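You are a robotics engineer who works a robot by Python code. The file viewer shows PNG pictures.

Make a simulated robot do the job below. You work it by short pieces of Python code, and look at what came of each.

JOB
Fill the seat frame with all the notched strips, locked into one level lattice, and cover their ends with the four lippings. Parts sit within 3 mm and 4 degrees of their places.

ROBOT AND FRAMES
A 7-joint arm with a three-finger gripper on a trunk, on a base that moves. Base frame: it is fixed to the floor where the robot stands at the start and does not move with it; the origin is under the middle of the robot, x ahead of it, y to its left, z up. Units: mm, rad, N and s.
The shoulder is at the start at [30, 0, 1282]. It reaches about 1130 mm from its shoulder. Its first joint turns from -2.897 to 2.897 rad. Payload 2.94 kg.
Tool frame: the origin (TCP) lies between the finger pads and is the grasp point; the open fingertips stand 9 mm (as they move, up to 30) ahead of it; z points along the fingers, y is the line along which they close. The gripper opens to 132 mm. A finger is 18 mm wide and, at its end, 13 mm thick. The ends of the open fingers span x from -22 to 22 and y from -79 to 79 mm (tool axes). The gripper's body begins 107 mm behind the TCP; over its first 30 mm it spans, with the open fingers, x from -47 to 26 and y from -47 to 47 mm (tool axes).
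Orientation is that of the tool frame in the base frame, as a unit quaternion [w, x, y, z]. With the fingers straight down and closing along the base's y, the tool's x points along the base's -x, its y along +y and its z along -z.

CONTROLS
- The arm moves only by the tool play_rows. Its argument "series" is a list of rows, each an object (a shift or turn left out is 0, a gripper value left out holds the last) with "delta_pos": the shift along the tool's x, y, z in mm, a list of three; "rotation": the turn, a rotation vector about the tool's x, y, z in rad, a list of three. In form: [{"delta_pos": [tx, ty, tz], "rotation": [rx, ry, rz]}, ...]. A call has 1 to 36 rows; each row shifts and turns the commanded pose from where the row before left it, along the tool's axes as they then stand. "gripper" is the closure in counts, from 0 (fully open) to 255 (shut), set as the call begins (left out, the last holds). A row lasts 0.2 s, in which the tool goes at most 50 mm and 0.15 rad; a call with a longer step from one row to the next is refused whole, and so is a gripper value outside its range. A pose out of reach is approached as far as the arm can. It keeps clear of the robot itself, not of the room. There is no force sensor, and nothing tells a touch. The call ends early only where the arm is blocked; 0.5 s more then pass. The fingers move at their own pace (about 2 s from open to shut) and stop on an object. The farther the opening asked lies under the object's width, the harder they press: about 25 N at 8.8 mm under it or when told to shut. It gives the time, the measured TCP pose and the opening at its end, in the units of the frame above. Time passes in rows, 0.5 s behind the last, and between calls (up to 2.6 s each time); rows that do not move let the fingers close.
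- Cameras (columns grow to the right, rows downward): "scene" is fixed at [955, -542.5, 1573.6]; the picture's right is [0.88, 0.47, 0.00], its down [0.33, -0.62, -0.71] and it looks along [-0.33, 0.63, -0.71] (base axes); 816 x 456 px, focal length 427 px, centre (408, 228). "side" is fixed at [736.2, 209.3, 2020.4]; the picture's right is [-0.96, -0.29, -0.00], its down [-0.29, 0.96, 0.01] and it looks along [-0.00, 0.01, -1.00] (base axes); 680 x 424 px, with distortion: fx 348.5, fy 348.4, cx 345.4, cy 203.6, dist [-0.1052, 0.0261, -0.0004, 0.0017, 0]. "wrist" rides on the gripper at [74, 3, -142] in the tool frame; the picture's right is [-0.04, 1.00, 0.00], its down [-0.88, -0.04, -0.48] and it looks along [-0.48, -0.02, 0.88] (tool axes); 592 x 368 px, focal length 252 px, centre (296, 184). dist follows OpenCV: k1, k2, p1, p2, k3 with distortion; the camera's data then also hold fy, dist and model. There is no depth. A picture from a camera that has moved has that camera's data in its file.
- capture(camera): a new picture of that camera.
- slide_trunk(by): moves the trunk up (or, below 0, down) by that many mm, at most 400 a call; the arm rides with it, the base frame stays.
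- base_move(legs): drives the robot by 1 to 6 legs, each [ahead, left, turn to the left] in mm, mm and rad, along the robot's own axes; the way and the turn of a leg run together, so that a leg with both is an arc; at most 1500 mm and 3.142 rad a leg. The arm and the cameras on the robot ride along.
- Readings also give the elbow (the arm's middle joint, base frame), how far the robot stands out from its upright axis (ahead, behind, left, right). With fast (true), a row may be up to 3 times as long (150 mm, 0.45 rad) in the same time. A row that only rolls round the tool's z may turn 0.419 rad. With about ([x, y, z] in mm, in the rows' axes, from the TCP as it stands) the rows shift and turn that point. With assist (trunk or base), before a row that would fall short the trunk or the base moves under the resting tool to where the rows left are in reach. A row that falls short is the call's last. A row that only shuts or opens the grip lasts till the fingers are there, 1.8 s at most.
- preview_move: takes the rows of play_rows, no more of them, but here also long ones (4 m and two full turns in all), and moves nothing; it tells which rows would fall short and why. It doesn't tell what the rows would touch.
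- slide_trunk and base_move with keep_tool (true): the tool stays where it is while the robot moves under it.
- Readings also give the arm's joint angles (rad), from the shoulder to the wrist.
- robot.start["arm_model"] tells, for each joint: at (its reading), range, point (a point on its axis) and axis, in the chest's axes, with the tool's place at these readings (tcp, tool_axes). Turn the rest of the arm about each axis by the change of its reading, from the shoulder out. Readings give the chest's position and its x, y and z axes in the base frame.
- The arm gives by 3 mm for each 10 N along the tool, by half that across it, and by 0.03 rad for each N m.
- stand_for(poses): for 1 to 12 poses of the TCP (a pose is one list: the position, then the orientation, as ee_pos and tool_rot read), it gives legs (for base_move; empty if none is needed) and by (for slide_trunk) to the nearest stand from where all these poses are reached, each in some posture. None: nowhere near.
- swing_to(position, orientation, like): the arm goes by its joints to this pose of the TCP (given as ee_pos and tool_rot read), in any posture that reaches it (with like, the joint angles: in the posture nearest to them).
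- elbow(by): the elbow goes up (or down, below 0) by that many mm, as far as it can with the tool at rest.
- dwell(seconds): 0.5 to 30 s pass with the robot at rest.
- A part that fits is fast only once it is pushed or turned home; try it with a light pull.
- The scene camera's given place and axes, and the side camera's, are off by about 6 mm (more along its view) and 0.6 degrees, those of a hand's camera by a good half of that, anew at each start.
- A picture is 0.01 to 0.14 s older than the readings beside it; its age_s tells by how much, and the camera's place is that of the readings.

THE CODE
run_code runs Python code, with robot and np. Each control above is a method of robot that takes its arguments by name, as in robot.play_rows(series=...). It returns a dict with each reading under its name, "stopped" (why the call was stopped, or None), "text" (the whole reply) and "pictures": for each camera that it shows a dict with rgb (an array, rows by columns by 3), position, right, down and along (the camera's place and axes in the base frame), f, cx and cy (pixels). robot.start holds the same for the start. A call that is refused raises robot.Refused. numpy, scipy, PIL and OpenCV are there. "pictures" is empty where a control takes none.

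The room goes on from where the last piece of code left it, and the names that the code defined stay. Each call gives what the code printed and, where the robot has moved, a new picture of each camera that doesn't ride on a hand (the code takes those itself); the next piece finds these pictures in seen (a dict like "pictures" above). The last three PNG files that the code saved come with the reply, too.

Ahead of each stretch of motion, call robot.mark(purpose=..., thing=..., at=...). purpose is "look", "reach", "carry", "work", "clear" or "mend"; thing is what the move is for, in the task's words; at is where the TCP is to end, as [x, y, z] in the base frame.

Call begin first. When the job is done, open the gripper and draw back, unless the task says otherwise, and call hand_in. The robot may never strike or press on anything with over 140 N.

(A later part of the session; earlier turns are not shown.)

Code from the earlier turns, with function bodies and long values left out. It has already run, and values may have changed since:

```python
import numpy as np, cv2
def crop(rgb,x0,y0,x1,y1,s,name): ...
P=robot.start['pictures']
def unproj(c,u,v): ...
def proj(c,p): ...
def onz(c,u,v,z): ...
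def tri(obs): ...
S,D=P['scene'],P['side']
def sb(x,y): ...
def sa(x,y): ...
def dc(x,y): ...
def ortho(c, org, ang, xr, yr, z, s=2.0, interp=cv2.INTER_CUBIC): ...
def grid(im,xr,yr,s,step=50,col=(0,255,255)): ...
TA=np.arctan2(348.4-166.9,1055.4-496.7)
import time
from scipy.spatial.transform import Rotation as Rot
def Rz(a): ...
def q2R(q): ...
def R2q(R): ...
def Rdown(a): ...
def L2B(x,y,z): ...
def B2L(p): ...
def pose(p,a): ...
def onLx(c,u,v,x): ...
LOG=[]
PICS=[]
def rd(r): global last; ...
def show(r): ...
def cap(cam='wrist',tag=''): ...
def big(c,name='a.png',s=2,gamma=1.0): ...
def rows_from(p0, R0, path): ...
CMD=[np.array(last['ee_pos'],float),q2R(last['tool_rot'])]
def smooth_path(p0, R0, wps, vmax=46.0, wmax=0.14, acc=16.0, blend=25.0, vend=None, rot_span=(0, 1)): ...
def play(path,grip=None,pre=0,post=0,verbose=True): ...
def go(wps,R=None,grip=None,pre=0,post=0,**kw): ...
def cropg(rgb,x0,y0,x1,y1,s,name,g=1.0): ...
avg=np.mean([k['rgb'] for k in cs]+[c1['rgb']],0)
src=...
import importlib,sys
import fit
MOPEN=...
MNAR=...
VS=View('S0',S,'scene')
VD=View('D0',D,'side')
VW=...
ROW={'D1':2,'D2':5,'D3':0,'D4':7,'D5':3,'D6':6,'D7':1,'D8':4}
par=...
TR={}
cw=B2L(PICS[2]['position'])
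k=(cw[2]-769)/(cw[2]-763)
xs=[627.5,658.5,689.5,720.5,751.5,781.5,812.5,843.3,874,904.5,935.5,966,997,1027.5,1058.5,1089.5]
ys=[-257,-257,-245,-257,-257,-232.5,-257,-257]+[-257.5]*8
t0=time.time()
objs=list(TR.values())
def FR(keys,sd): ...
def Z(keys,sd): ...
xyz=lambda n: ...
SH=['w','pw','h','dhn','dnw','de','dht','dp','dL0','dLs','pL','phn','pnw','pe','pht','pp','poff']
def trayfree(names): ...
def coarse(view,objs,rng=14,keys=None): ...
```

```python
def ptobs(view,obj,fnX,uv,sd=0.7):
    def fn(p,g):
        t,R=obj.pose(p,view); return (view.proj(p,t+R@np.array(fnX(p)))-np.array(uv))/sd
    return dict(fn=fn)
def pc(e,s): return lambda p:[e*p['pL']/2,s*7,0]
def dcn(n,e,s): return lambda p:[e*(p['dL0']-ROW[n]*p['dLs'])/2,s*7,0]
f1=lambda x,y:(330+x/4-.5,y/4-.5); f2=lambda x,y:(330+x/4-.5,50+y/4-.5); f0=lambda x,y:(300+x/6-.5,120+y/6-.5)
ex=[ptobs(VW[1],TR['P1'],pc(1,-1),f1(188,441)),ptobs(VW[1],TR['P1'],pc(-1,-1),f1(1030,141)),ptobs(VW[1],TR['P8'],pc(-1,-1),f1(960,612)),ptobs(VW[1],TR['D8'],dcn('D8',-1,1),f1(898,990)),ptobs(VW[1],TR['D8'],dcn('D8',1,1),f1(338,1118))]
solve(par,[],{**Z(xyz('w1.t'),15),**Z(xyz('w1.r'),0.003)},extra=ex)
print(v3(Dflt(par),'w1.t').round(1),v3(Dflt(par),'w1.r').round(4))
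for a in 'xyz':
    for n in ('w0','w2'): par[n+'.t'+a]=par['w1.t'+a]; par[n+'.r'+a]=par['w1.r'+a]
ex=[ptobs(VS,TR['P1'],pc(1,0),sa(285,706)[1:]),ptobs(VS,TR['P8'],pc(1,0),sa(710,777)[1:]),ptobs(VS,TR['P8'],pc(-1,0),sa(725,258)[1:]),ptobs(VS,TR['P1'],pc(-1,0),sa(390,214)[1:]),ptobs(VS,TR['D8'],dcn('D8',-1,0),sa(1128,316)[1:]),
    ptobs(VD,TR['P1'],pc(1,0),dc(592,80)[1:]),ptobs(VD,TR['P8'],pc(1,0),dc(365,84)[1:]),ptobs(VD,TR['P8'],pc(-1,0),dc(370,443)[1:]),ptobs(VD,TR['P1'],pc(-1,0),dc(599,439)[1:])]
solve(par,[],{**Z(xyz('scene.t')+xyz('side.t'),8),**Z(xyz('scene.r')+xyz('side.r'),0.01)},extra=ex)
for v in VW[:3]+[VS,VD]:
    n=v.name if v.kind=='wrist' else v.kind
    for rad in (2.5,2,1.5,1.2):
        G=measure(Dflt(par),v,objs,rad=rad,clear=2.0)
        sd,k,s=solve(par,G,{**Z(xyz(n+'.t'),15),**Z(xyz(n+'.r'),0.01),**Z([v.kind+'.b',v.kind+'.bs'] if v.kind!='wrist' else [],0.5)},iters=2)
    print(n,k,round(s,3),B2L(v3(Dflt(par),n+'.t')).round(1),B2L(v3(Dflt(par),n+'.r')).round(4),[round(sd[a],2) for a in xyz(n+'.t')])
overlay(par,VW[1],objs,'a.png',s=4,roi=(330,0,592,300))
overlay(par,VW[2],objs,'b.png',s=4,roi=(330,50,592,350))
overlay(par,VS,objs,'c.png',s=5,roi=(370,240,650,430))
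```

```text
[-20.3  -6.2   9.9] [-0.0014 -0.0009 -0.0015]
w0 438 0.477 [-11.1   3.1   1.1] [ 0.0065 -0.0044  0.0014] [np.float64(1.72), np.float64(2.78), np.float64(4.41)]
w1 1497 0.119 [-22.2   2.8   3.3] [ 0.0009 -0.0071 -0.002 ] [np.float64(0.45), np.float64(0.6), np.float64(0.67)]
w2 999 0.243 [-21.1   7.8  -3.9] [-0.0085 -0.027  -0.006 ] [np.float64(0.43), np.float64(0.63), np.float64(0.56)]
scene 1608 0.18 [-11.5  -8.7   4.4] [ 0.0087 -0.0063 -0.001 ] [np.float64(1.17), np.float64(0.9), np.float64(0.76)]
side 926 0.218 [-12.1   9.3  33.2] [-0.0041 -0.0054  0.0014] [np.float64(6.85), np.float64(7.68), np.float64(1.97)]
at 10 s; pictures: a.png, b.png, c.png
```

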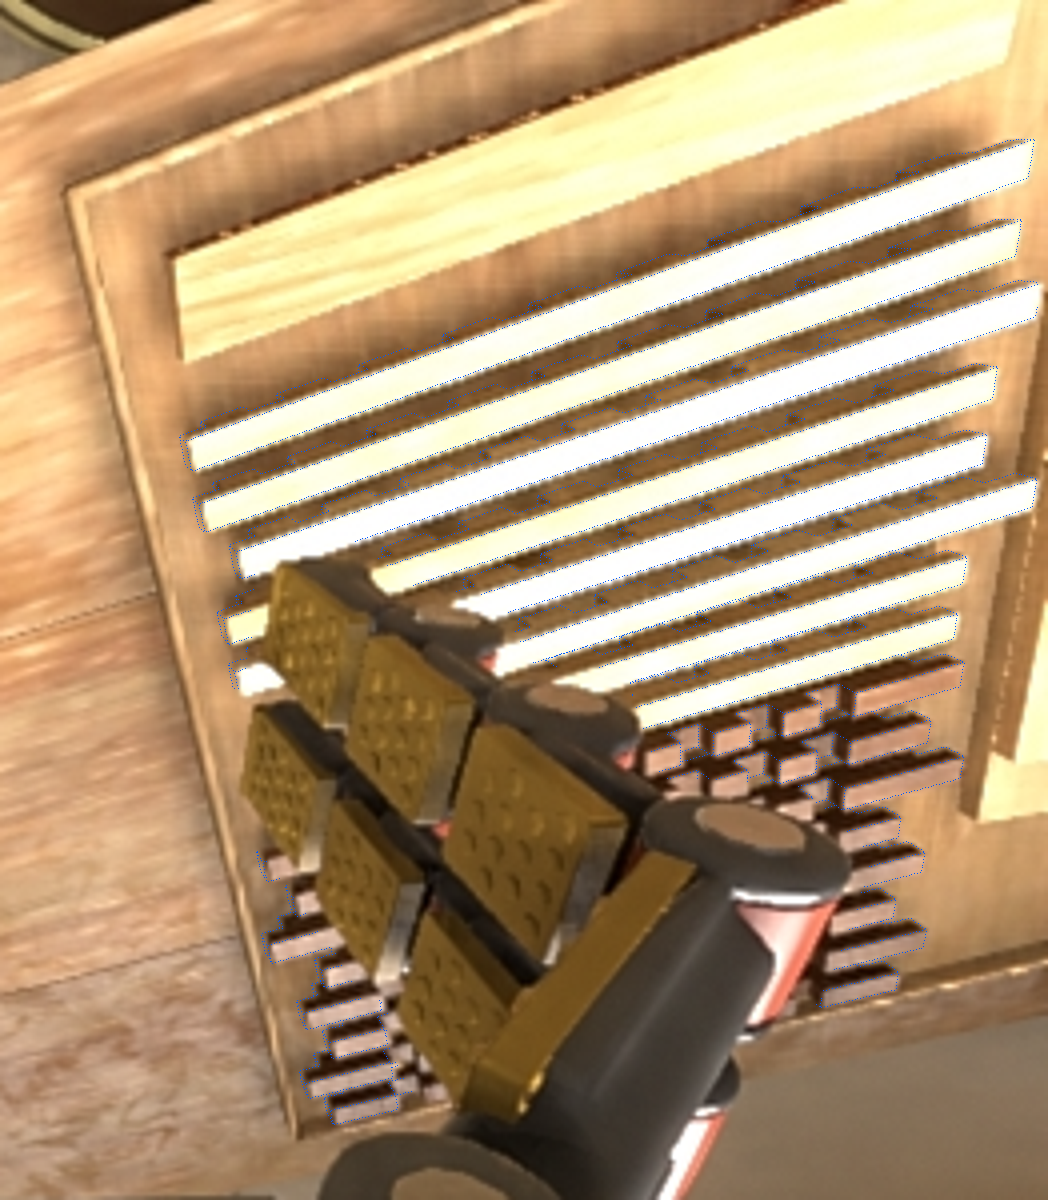

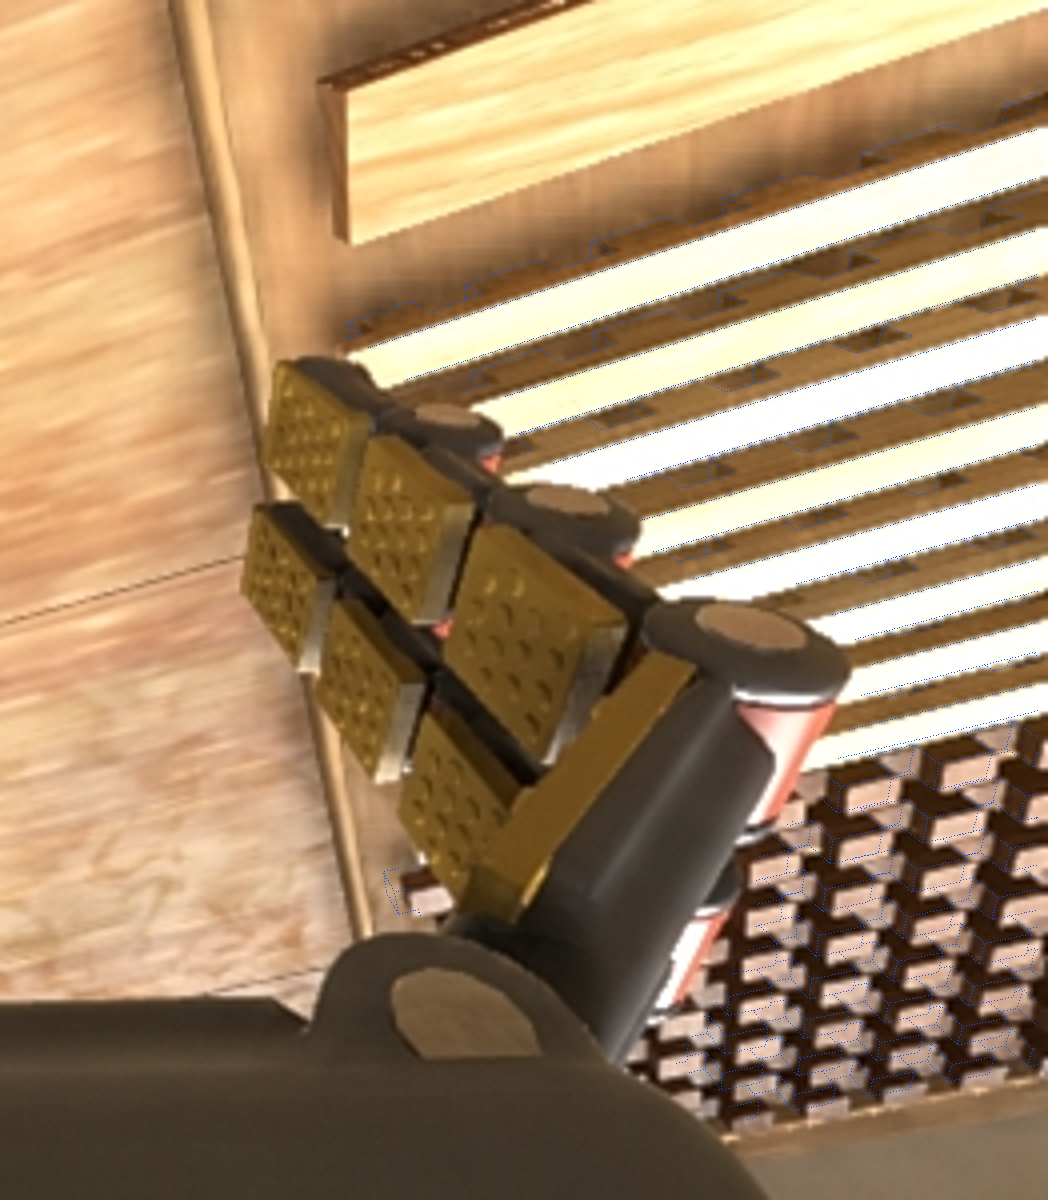

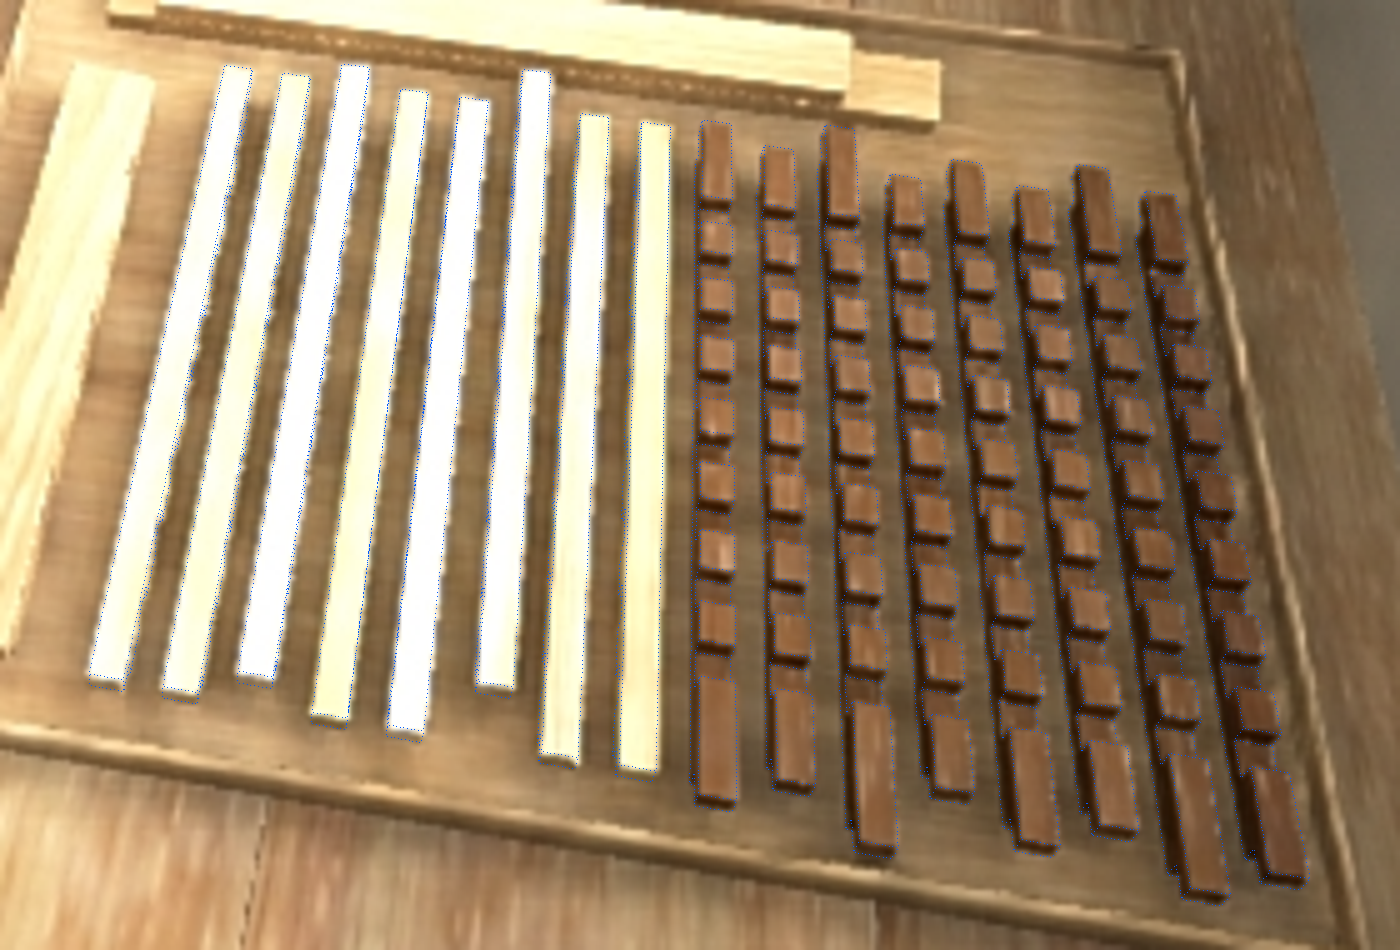

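```python
def seedcam(n,src):
    for a in 'xyz': par[n+'.t'+a]=par[src+'.t'+a]; par[n+'.r'+a]=par[src+'.r'+a]
Gs={}
for v in (VW[0],VW[2]):
    n=v.name; seedcam(n,'w1'); print([(round(a,1),b,c) for a,b,c in coarse(v,objs,5)])
    for rad in (2.5,2,1.5,1.2):
        G=measure(Dflt(par),v,objs,rad=rad,clear=2.0)
        sd,k,s=solve(par,G,{**FR(xyz(n+'.t'),3),**FR(xyz(n+'.r'),0.002)},iters=2)
    print(n,k,round(s,3),B2L(v3(Dflt(par),n+'.t')).round(1),B2L(v3(Dflt(par),n+'.r')).round(4),[round(sd[a],2) for a in xyz(n+'.t')])
overlay(par,VW[2],objs,'b.png',s=4,roi=(330,50,592,350))
overlay(par,VW[0],objs,'c.png',s=6,roi=(300,120,560,320))
cropg(P['wrist']['rgb'],140,130,460,260,5,'a.png',0.8)
```

```text
[(np.float64(16.2), 5, 1), (np.float64(15.9), 4, 1), (np.float64(15.9), -2, 3), (np.float64(15.9), 0, 2), (np.float64(15.8), 1, 2)]
w0 446 0.475 [-12.2   6.1   1.8] [ 0.0029 -0.0048 -0.0022] [np.float64(0.78), np.float64(1.01), np.float64(1.52)]
[(np.float64(13.2), 2, 0), (np.float64(13.1), 1, 0), (np.float64(13.0), 3, -1), (np.float64(12.9), 3, 0), (np.float64(12.8), 0, 0)]
w2 1091 0.117 [-19.7   1.1   1.2] [ 0.0013 -0.0047 -0.0015] [np.float64(0.25), np.float64(0.38), np.float64(0.41)]
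at 10 s; pictures: b.png, c.png, a.png
```

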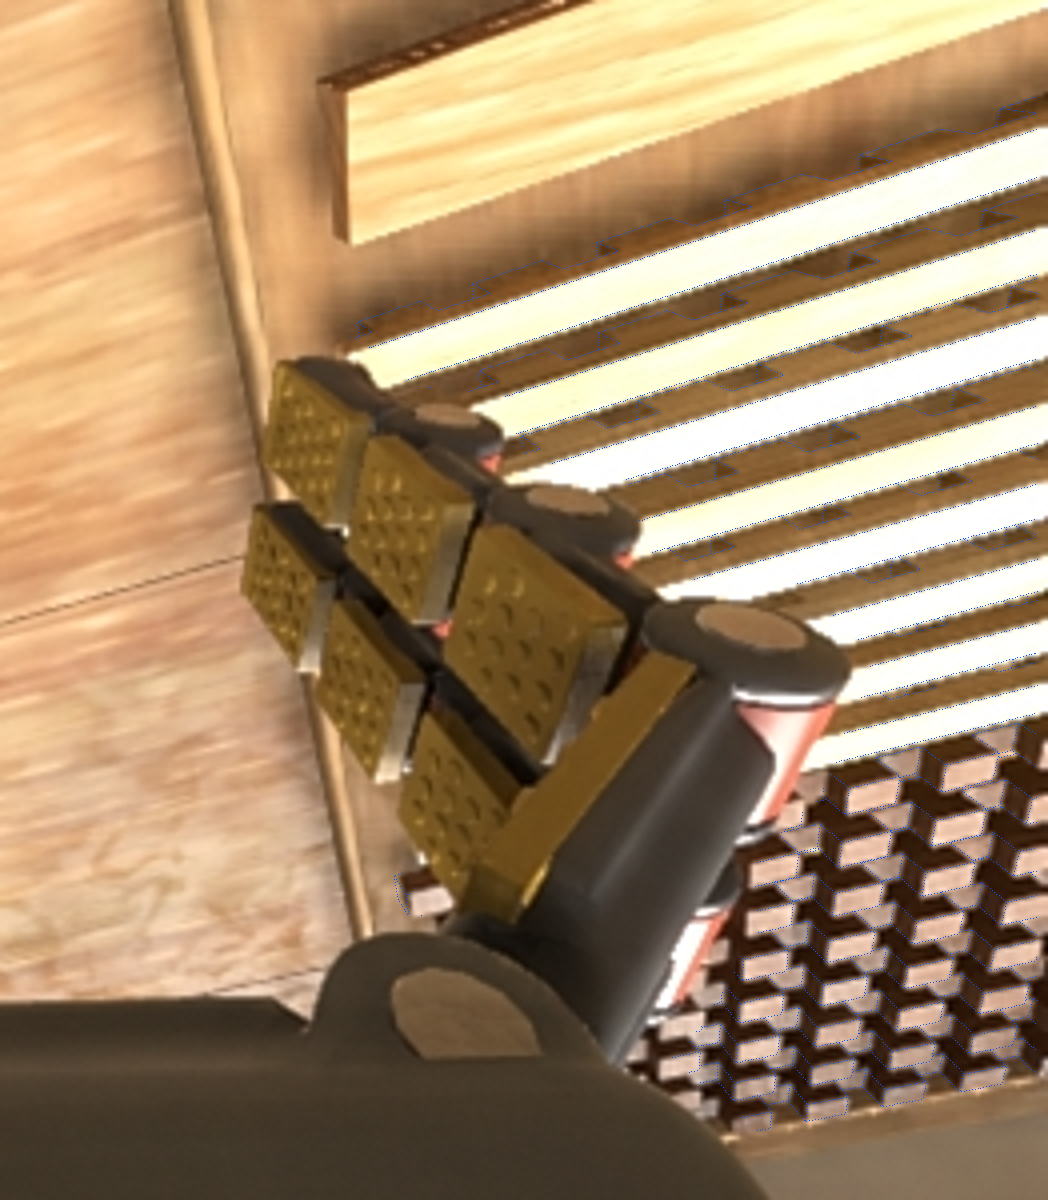

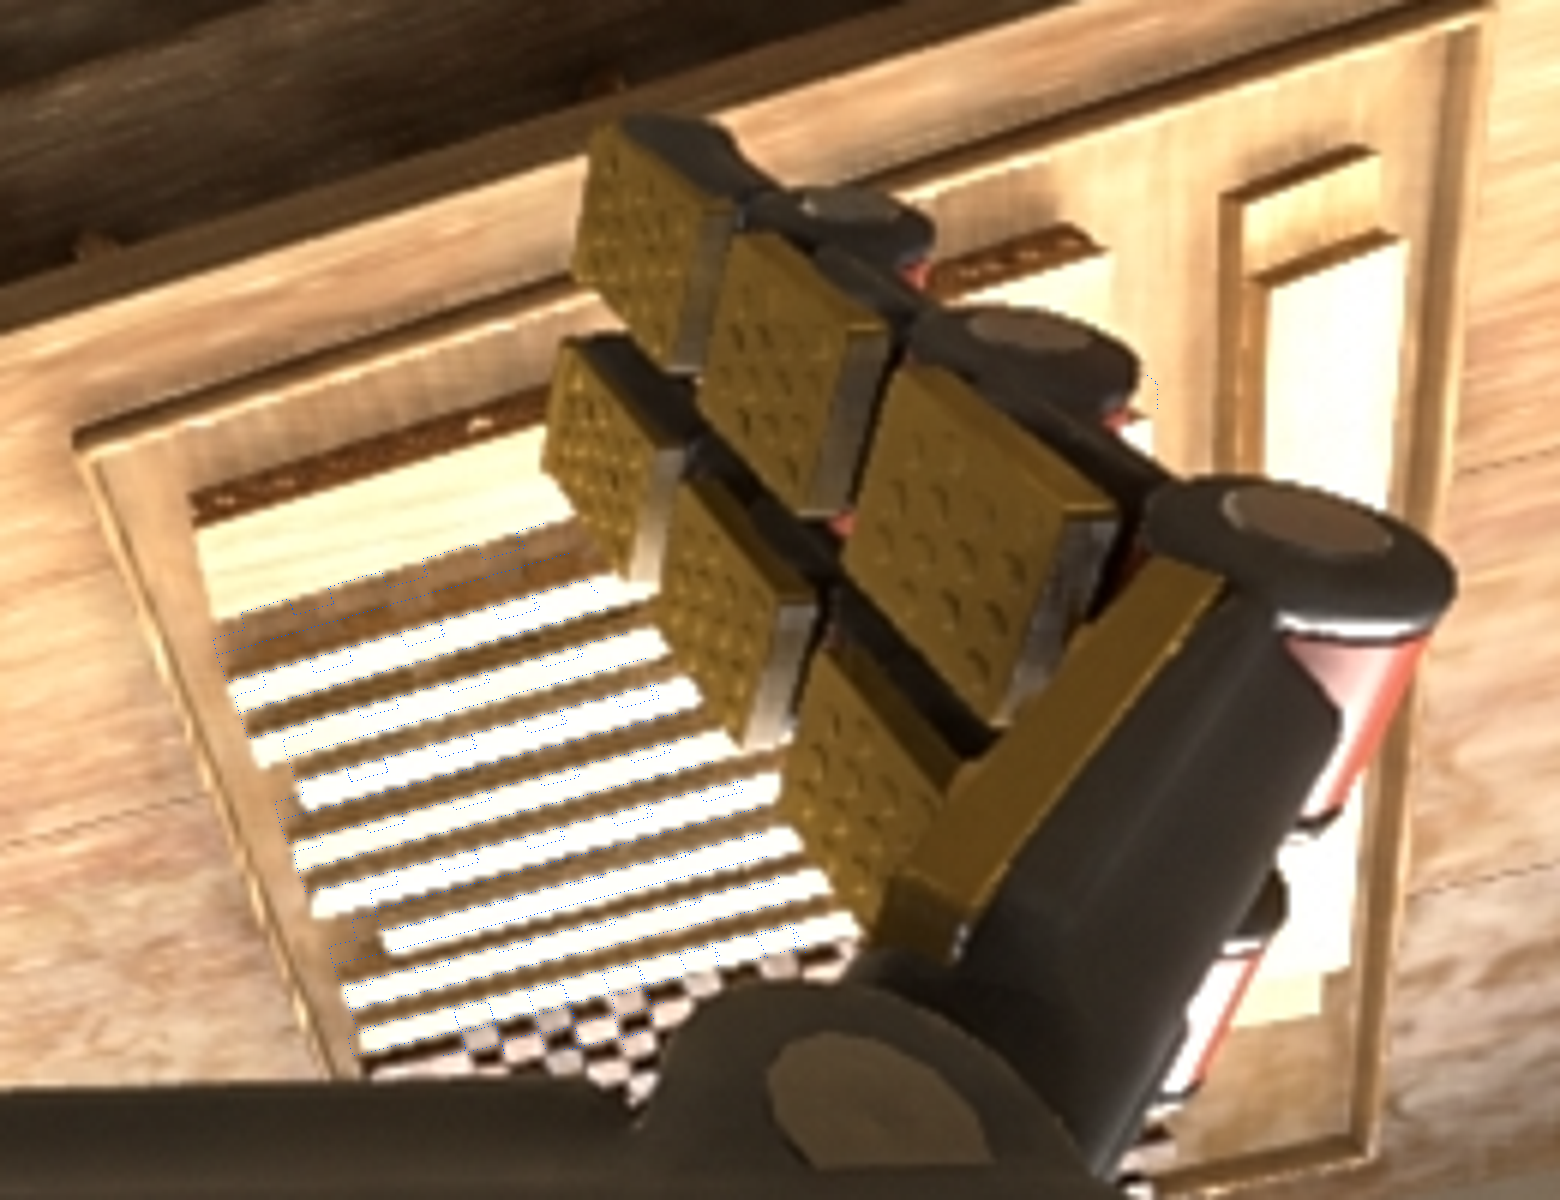

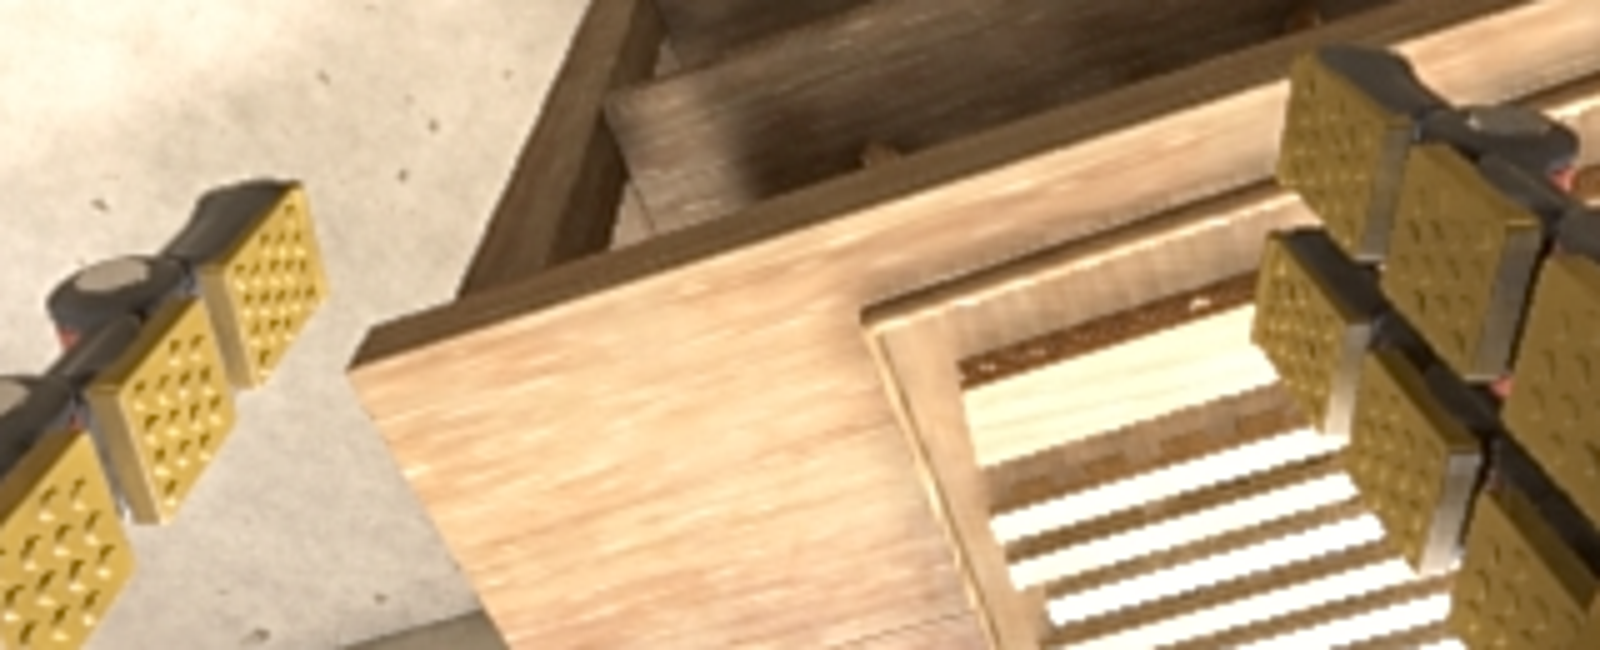

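```python
seedcam('w0','w1')
ex=[ptobs(VW[0],TR['P1'],pc(1,-1),f0(226,682)),ptobs(VW[0],TR['P8'],pc(1,-1),f0(360,1027)),ptobs(VW[0],TR['P6'],pc(1,-1),f0(382,932))]
solve(par,[],{**FR(xyz('w0.t'),8),**FR(xyz('w0.r'),0.001)},extra=ex)
v=VW[0];n='w0'
for rad in (1.5,1.2):
    G=measure(Dflt(par),v,objs,rad=rad,clear=2.0)
    sd,k,s=solve(par,G,{**FR(xyz(n+'.t'),3),**FR(xyz(n+'.r'),0.002)},iters=2)
print(n,k,round(s,3),B2L(v3(Dflt(par),n+'.t')).round(1),B2L(v3(Dflt(par),n+'.r')).round(4))
G=[]
for v in VW+[VS,VD]: G+=measure(Dflt(par),v,objs,rad=1.2,clear=2.0)
par_save=dict(par)
def viewfree(vs,st=0.7,sr=0.001):
    f={}
    for v in vs: f.update(Z(xyz(v.name+'.t'),st)); f.update(Z(xyz(v.name+'.r'),sr))
    return f
def report(vs):
    p=Dflt(par)
    print('he',v3(p,'he.t').round(2),v3(p,'he.r').round(4),'ztray %.2f'%par['ztray'],'f',p['wrist.f'],'k1',p['wrist.k1'])
    for v in vs:
        n=v.name if v.kind=='wrist' else v.kind
        print(' ',n,B2L(v3(p,n+'.t')).round(1),B2L(v3(p,n+'.r')).round(4))
base_free=lambda:{**FR(SH,3),**trayfree(TR),**FR(['ztray'],20),**Z(['wrist.b','wrist.bs','scene.b','scene.bs','side.b','side.bs'],0.5),**Z(xyz('scene.t')+xyz('side.t'),10),**Z(xyz('scene.r')+xyz('side.r'),0.01)}
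free={**base_free(),**viewfree(VW),**Z(['he.tx','he.ty'],20),**Z(['he.tz'],0.01),**Z(xyz('he.r'),0.02)}
sd,k,s=solve(par,G,free,iters=6); print(k,s); report(VW+[VS,VD]); print({k:round(par[k],2) for k in SH})
print({k:round(sd[k],4) for k in xyz('he.t')+xyz('he.r')+['ztray']})
for n in TR: print(n,B2L([par[n+'.x'],par[n+'.y'],0]).round(2),np.degrees(par[n+'.yaw']).round(2))
```

```text
w0 442 0.126 [-25.9   6.6  -1.3] [ 0.0019 -0.0076 -0.0024]
9905 0.13886944564868992
he [ 4.08 -5.26  0.  ] [-0.0011 -0.0014 -0.0097] ztray 775.16 f 0.0 k1 0.0
  w0 [-1.6 -0.1 -0.8] [ 0.0002  0.0006 -0.    ]
  w1 [-0.5  0.5  0.4] [ 0.0002 -0.0005 -0.0001]
  w2 [0.8 0.1 1.1] [-0.     -0.0004 -0.0002]
  w3 [ 0.2  1.4 -0.7] [-0.0002 -0.0004  0.0004]
  scene [ 3.7 -1.9 -9.4] [ 0.0088 -0.0029  0.0094]
  side [-3.1 -1.8  8.2] [-0.0058 -0.0013  0.0114]
{'w': 14.04, 'pw': 13.78, 'h': 19.91, 'dhn': 10.08, 'dnw': 15.34, 'de': 12.83, 'dht': 9.95, 'dp': 32.5, 'dL0': 352.48, 'dLs': 7.43, 'pL': 326.05, 'phn': 9.6, 'pnw': 15.23, 'pe': 12.24, 'pht': 9.71, 'pp': 35.49, 'poff': 0.06}
{'he.tx': np.float64(0.9261), 'he.ty': np.float64(0.8641), 'he.tz': np.float64(0.01), 'he.rx': np.float64(0.0007), 'he.ry': np.float64(0.0007), 'he.rz': np.float64(0.0026), 'ztray': np.float64(0.8672)}
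P1 [ 641.85 -267.77    0.  ] -71.48
P2 [ 671.16 -267.44    0.  ] -71.45
P3 [ 699.18 -255.76    0.  ] -71.53
P4 [ 729.92 -266.97    0.  ] -71.47
P5 [ 759.37 -266.7     0.  ] -71.5
P6 [ 790.14 -242.38    0.  ] -70.91
P7 [ 818.21 -266.12    0.  ] -71.51
P8 [ 847.64 -265.8     0.  ] -71.51
D1 [ 877.16 -265.6     0.  ] -71.42
D2 [ 906.55 -265.25    0.  ] -71.46
D3 [ 935.85 -264.99    0.  ] -71.47
D4 [ 965.32 -264.7     0.  ] -71.45
D5 [ 994.79 -264.46    0.  ] -71.47
D6 [1024.29 -264.14    0.  ] -71.49
D7 [1053.74 -263.86    0.  ] -71.47
D8 [1083.2  -263.52    0.  ] -71.48
at 10 s; pictures: none, as the robot has not moved
```

```python
from scipy.optimize import least_squares
fc=lambda x,y:np.array([140+x/5-.5,130+y/5-.5])
obsP=[ # side, xc, pad, end(0 tip,1 base), xsign, px
(-1,0,0,0,1,(302,186)),(-1,0,0,0,-1,(330,295)),(-1,0,0,1,-1,(258,390)),(-1,0,0,1,1,(222,268)),
(1,1,0,0,1,(1293,62)),(1,1,0,0,-1,(1278,178)),(1,1,0,1,-1,(1362,260)),(1,1,0,1,1,(1392,128)),
(1,-1,0,0,1,(1268,240)),(1,-1,0,0,-1,(1252,335)),(1,-1,0,1,-1,(1322,436)),(1,-1,0,1,1,(1348,325)),
(-1,0,1,0,1,(203,300)),(-1,0,1,0,-1,(238,405)),(-1,0,1,1,-1,(160,523)),(-1,0,1,1,1,(115,388)),
(1,1,1,0,1,(1405,150)),(1,1,1,0,-1,(1385,275)),(1,1,1,1,-1,(1470,378)),(1,1,1,1,1,(1510,228)),
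(1,-1,1,0,-1,(1348,455)),(1,-1,1,1,-1,(1420,572)),(1,-1,1,1,1,(1452,457))]
def camproj(X,t,r):
    q=(np.asarray(X,float)-(HEp+t))@(rv2R(r)@HER); return np.stack([252.1*q[...,0]/q[...,2]+295.5,252.1*q[...,1]/q[...,2]+183.5],-1)
def res(x,rfix):
    t,r=x[:3],x[3:6]; hw,xo=x[6:8]; yz=np.r_[66,9,x[8:14]].reshape(2,2,2); o=[]
    for s,xc,pad,e,xs,px in obsP:
        o+=list((camproj([xc*xo+xs*hw,s*yz[pad,e,0],yz[pad,e,1]],t,r)-fc(*px))/0.5)
    return np.r_[o,(r-np.array([-0.0011,-0.0014,-0.0097]))/rfix]
for rfix in (0.001,0.05):
    s=least_squares(res,np.r_[np.zeros(6),9,13,66,-10,66,-14,66,-35],args=(rfix,)); 
    print(s.x.round(4),np.sqrt(np.mean(s.fun**2)),np.sqrt(np.diag(np.linalg.inv(s.jac.T@s.jac)))[:6].round(4))
```

```text
[ 3.59920e+00 -2.23220e+00 -4.74190e+00 -1.60000e-03 -1.20000e-03
 -8.10000e-03  8.19530e+00  1.28991e+01  6.77594e+01 -1.47239e+01
  6.81787e+01 -1.95662e+01  6.84851e+01 -4.03457e+01] 1.1807488421081669 [0.26   0.1871 0.3507 0.0009 0.001  0.0008]
[ 2.55820e+00 -7.80200e-01 -5.35350e+00  4.60000e-03  6.00000e-03
 -2.60000e-03  8.15420e+00  1.27903e+01  6.76645e+01 -1.50011e+01
  6.80916e+01 -1.98491e+01  6.82814e+01 -4.08140e+01] 1.0852560590644014 [1.347  0.8973 0.7091 0.0043 0.0084 0.0027]
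at 10 s; pictures: none, as the robot has not moved
```

```python
par.update({'f.hw':8.2,'f.xo':12.9,'f.y01':67.7,'f.z01':-14.7,'f.y10':68.2,'f.z10':-19.6,'f.y11':68.5,'f.z11':-40.3,'f.y00':66.,'f.z00':9.})
FK_=[k for k in par if k.startswith('f.')]
def fingfn(p,g):
    X=np.array([[xc*p['f.xo']+xs*p['f.hw'],s*p['f.y%d%d'%(pad,e)],p['f.z%d%d'%(pad,e)]] for s,xc,pad,e,xs,px in obsP])
    return ((camproj(X,v3(p,'he.t'),v3(p,'he.r'))-np.array([fc(*o[-1]) for o in obsP]))/0.6).ravel()
FING=dict(fn=fingfn)
def hefree():
    f={**Z(xyz('he.t'),6),**Z(xyz('he.r'),0.01),**FR(FK_,3)}
    f['f.y00']=(66.3,0.4); f['f.z00']=(8.6,0.4); f['f.xo']=(13,0.15); return f
free={**base_free(),**viewfree(VW,1.0,0.001),**hefree()}
sd,k,s=solve(par,G,free,iters=6,extra=[FING]); print(k,s); report(VW+[VS,VD]); print({k:round(par[k],2) for k in SH+FK_})
print({k:round(sd[k],4) for k in xyz('he.t')+xyz('he.r')+['ztray']})
def toolray(u,v):
    p=Dflt(par); C=HEp+v3(p,'he.t'); R=rv2R(v3(p,'he.r'))@HER; return C,R@np.array([(u-295.5)/252.1,(v-183.5)/252.1,1])
def onx(u,v,x): C,d=toolray(u,v); return C+d*(x-C[0])/d[0]
fn_=lambda x,y:(220+x/7-.5,110+y/7-.5)
for nm,px,x in [('thumb tip in',(462,297),8.6),('f1 tip in',(620,172),21.6),('thumb tip back',(335,318),8.6),('f1 tip back',(752,180),21.6),('thumb base in',(432,388),8.6),('f1 base in',(650,252),21.6)]:
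    print(nm,onx(*fn_(*px),x).round(1))
cropg(avg,255,120,345,200,14,'a.png',0.7)
for n in ('P8','D1','D2'): print(n,B2L([par[n+'.x'],par[n+'.y'],0]).round(2),np.degrees(par[n+'.yaw']).round(2))
```

```text
9905 0.13852471885427006
he [ 3.89 -1.85 -5.55] [-0.0006 -0.0012 -0.0054] ztray 783.12 f 0.0 k1 0.0
  w0 [-0.5 -0.3 -0.8] [ 0.0001  0.0005 -0.0002]
  w1 [-1.   0.2 -0.3] [-0.0002 -0.0004 -0.0004]
  w2 [ 0.4 -0.4  1.5] [ 0.     -0.0005 -0.0002]
  w3 [ 1.8  1.2 -0.4] [-0.0003  0.0002  0.0007]
  scene [ 1.6  2.3 -7.6] [ 0.0084 -0.0027  0.0053]
  side [-2.3 -3.1  6. ] [-0.0067 -0.0013  0.0073]
{'w': 13.92, 'pw': 13.67, 'h': 19.75, 'dhn': 10.0, 'dnw': 15.22, 'de': 12.7, 'dht': 9.87, 'dp': 32.22, 'dL0': 349.44, 'dLs': 7.35, 'pL': 323.35, 'phn': 9.53, 'pnw': 15.11, 'pe': 12.13, 'pht': 9.63, 'pp': 35.2, 'poff': 0.01, 'f.hw': 8.23, 'f.xo': 12.94, 'f.y01': 67.98, 'f.z01': -15.12, 'f.y10': 68.42, 'f.z10': -19.95, 'f.y11': 68.71, 'f.z11': -40.82, 'f.y00': 66.21, 'f.z00': 8.65}
{'he.tx': np.float64(0.4231), 'he.ty': np.float64(0.1826), 'he.tz': np.float64(0.8698), 'he.rx': np.float64(0.0007), 'he.ry': np.float64(0.0007), 'he.rz': np.float64(0.0012), 'ztray': np.float64(1.1097)}
thumb tip in [ 8.6 -8.6 30.1]
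f1 tip in [21.6  8.5 30.5]
thumb tip back [  8.6 -21.8  25.4]
f1 tip back [21.6 21.7 26.2]
thumb base in [  8.6 -10.8   6.6]
f1 base in [21.6 10.2  6.2]
P8 [ 846.73 -266.85    0.  ] -71.74
D1 [ 876.01 -266.74    0.  ] -71.65
D2 [ 905.16 -266.52    0.  ] -71.68
at 10 s; pictures: a.png
```

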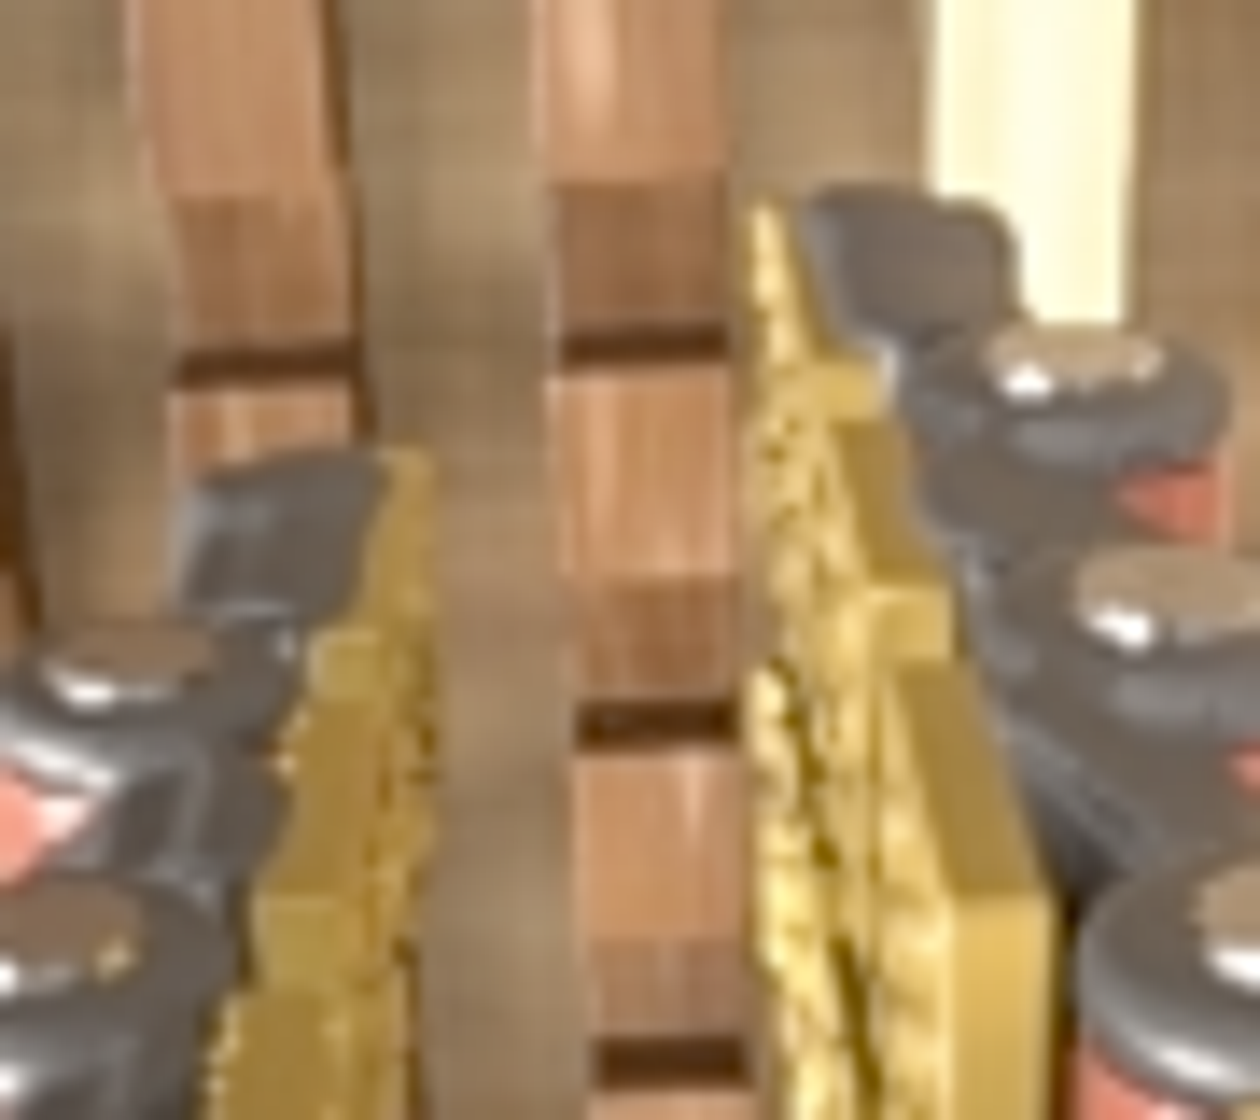

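```python
NV=[4]; ALLV=list(VW)
def shot(mask,n=3,tag=''):
    cs=[]
    for i in range(n+6):
        c=robot.capture(camera='wrist')['pictures']['wrist']
        if cs and (np.abs(c['position']-cs[-1]['position']).max()>1e-6 or np.abs(c['along']-cs[-1]['along']).max()>1e-6): cs=[]; 
        cs.append(c)
        if len(cs)>=n: break
    c=dict(cs[-1]); c['rgb']=np.mean([k['rgb'] for k in cs],0).astype(np.float32)
    v=View('w%d'%NV[0],c,'wrist',mask); NV[0]+=1; v.cmd=(CMD[0].copy(),CMD[1].copy()); v.tag=tag; v.rd=last; v.tries=i+1; ALLV.append(v); return v
def rerr(R1,R0): return Rot.from_matrix(R1@R0.T).as_rotvec()
def fitview(v,objs,free_extra=None,rads=(3,2,1.3,1.2),seed=None,st=3,sr=0.004,only=None,quiet=False):
    if seed is not None: seedcam(v.name,seed.name)
    for k in xyz(v.name+'.t')+xyz(v.name+'.r'): par.setdefault(k,0.0)
    fr={**Z(xyz(v.name+'.t'),st),**Z(xyz(v.name+'.r'),sr),**(free_extra or {})}
    for rad in rads:
        G=measure(Dflt(par),v,objs,rad=rad,only=only)
        sd,k,s=solve(par,G,fr,iters=2,sig=0.25*max(1,rad/1.5))
    v.G=G; v.objs=list(objs); v.sd=sd; pt,Rt=v.tool(Dflt(par))
    if not quiet: print(v.name,'n',k,'rms %.3f'%s,'true-given',v3(Dflt(par),v.name+'.t').round(2),v3(Dflt(par),v.name+'.r').round(4),'true-cmd',(pt-v.cmd[0]).round(2),rerr(Rt,v.cmd[1]).round(4))
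    return pt,Rt
def cmd_for(v,p,R):
    pt,Rt=v.tool(Dflt(par)); return np.asarray(p)+(v.cmd[0]-pt),(v.cmd[1]@Rt.T)@R
def intool(v,o):
    p=Dflt(par); pt,Rt=v.tool(p); t,R=o.pose(p,v); Rf=Rt@np.diag([1.,-1,-1]); e=Rot.from_matrix(Rf.T@R).as_euler('ZYX')
    return Rf.T@(t-pt),e
VW[3].cmd=(CMD[0].copy(),CMD[1].copy())
t,R=TR['D1'].pose(Dflt(par))
p_,R_=cmd_for(VW[3],t+[0,0,30+16],Rdown(par['D1.yaw']))
go([p_],R_,acc=10)
v=shot(MNAR); print(v.tries); fitview(v,objs,seed=VW[3]); print(intool(v,TR['D1']))
overlay(par,v,objs,'a.png')
```

```text
rows 5 t 10.9 stopped None pos [914.6, 14.8, 829.7] err [ 0.3  0.9 -0.1] rot err [0.0032 0.0002 0.0017] gap 17.7
3
w4 n 5326 rms 0.150 true-given [ 0.07  2.02 -0.71] [-0.0026  0.0006 -0.0001] true-cmd [ 2.18  1.69 -0.6 ] [ 0.0003 -0.0015  0.0004]
(array([ -1.63741814,  -0.42629618, -46.12273711]), array([0.00053914, 0.00161334, 0.00050791]))
at 11 s; pictures: scene, side, a.png
```

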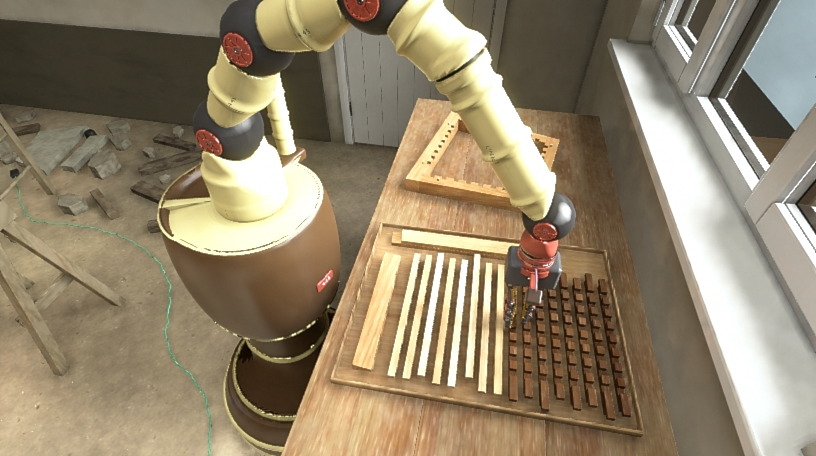

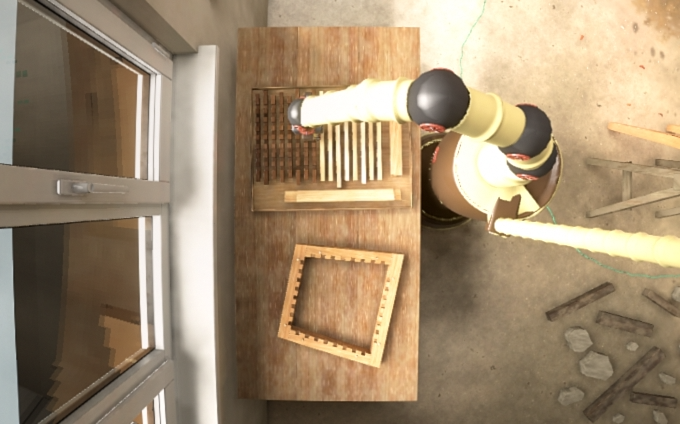

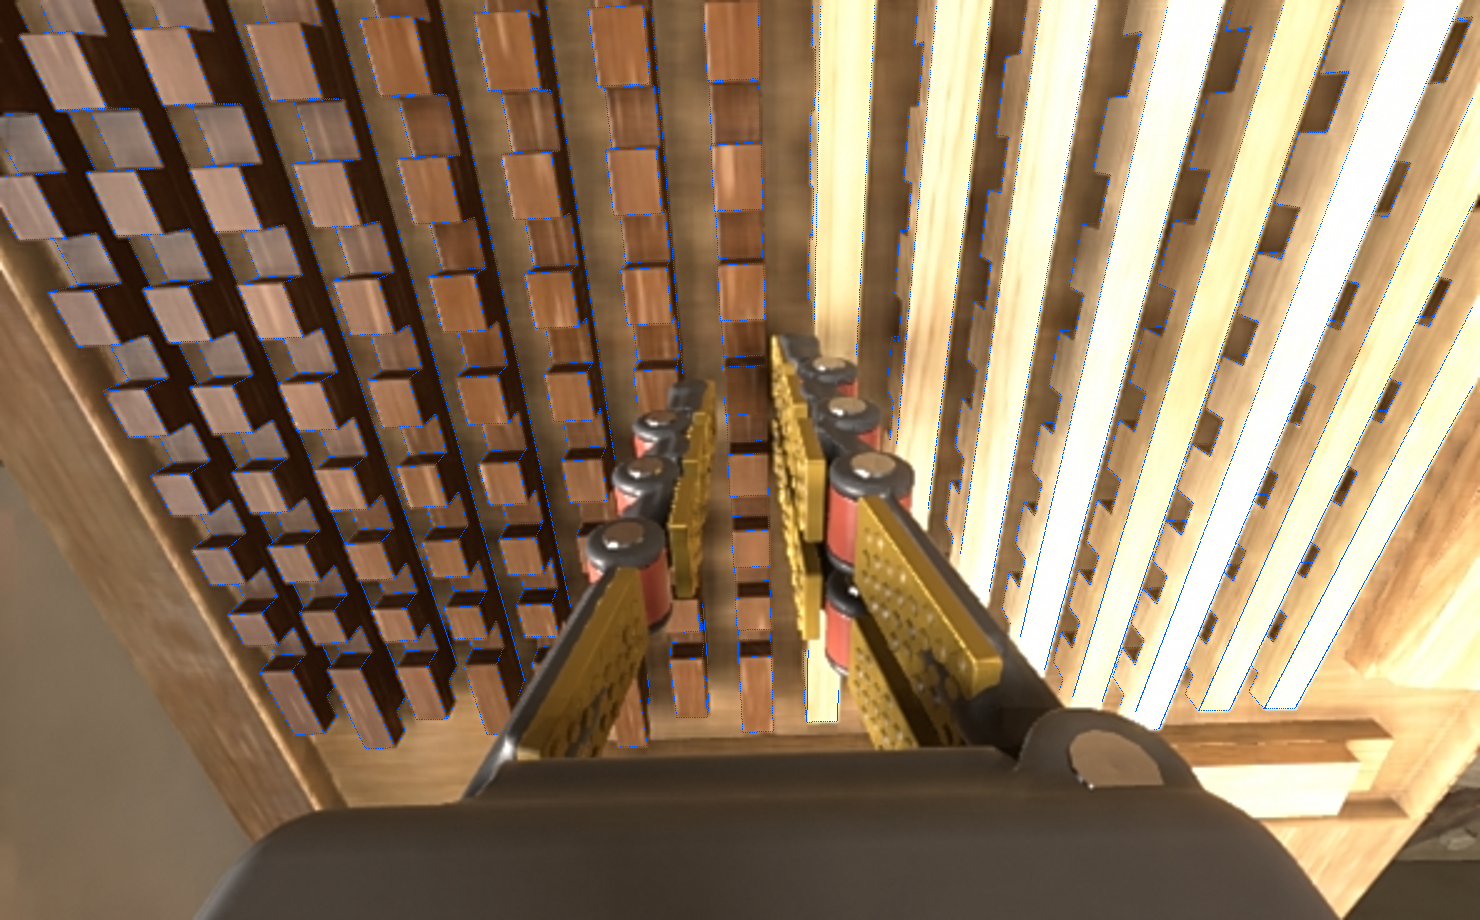

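```python
VW.append(v)
def joint(vs,fixed=(),extra_free=None,iters=4):
    G=[]
    for u in list(vs)+list(fixed):
        if not hasattr(u,'G'): u.G=measure(Dflt(par),u,objs,rad=1.2,clear=2.0)
        G+=u.G
    free={**base_free(),**viewfree(vs,1.0,0.0015),**hefree(),**(extra_free or {})}
    sd,k,s=solve(par,G,free,iters=iters,extra=[FING]); print(k,s); report(list(vs)+list(fixed)); print({k:round(par[k],2) for k in SH}); return sd
sd=joint(VW,[VS,VD]); print(sd['ztray'],sd['dp'])
print(intool(v,TR['D1']))
t,R=TR['D1'].pose(Dflt(par))
p_,R_=cmd_for(v,t+[0,0,30-14],Rdown(par['D1.yaw']))
print(p_-CMD[0])
go([np.r_[p_[:2],CMD[0][2]-8],p_],R_,acc=6,blend=4)
v=shot(MNAR); fitview(v,objs,seed=VW[-1]); print(intool(v,TR['D1']))
overlay(par,v,objs,'a.png')
```

```text
15258 0.13817349969275763
he [ 3.65 -1.8  -5.46] [-0.0006 -0.0004 -0.0049] ztray 783.81 f 0.0 k1 0.0
  w0 [-0.  -0.6 -0.4] [-0.0001  0.0005 -0.0008]
  w1 [-1.   0.3 -0.6] [-0.0008 -0.0012 -0.0007]
  w2 [ 0.4 -0.5  1.5] [-0.0001 -0.0015 -0.0004]
  w3 [ 1.1  0.5 -0.1] [-0.0002  0.0001  0.0009]
  w4 [ 0.   1.  -0.3] [-0.002   0.0013  0.0001]
  scene [ 0.6  3.5 -8.3] [ 0.0073 -0.003   0.0048]
  side [-2.5 -3.5  3. ] [-0.0077 -0.0012  0.007 ]
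{'w': 13.88, 'pw': 13.69, 'h': 19.75, 'dhn': 10.06, 'dnw': 15.2, 'de': 12.63, 'dht': 9.85, 'dp': 32.13, 'dL0': 348.69, 'dLs': 7.39, 'pL': 322.48, 'phn': 9.5, 'pnw': 15.07, 'pe': 12.11, 'pht': 9.52, 'pp': 35.1, 'poff': -0.02}
1.0222200541109392 0.05662731002695147
(array([ -1.51983197,  -0.43842892, -45.79050819]), array([0.00025752, 0.00129114, 0.00042935]))
[ -0.89417828   1.24255081 -29.7922402 ]
rows 4 t 12.8 stopped None pos [913.1, 15.9, 800.9] err [-0.3  0.7  0.8] rot err [0.0018 0.0002 0.0014] gap 17.7
w5 n 5118 rms 0.153 true-given [-0.2   1.34 -1.  ] [-0.0016 -0.0011  0.0009] true-cmd [0.63 1.83 1.51] [ 0.001  -0.0015  0.0001]
(array([  1.53306411,   0.72915869, -17.74680811]), array([ 0.00045644, -0.00033555, -0.00010215]))
at 13 s; pictures: scene, side, a.png
```

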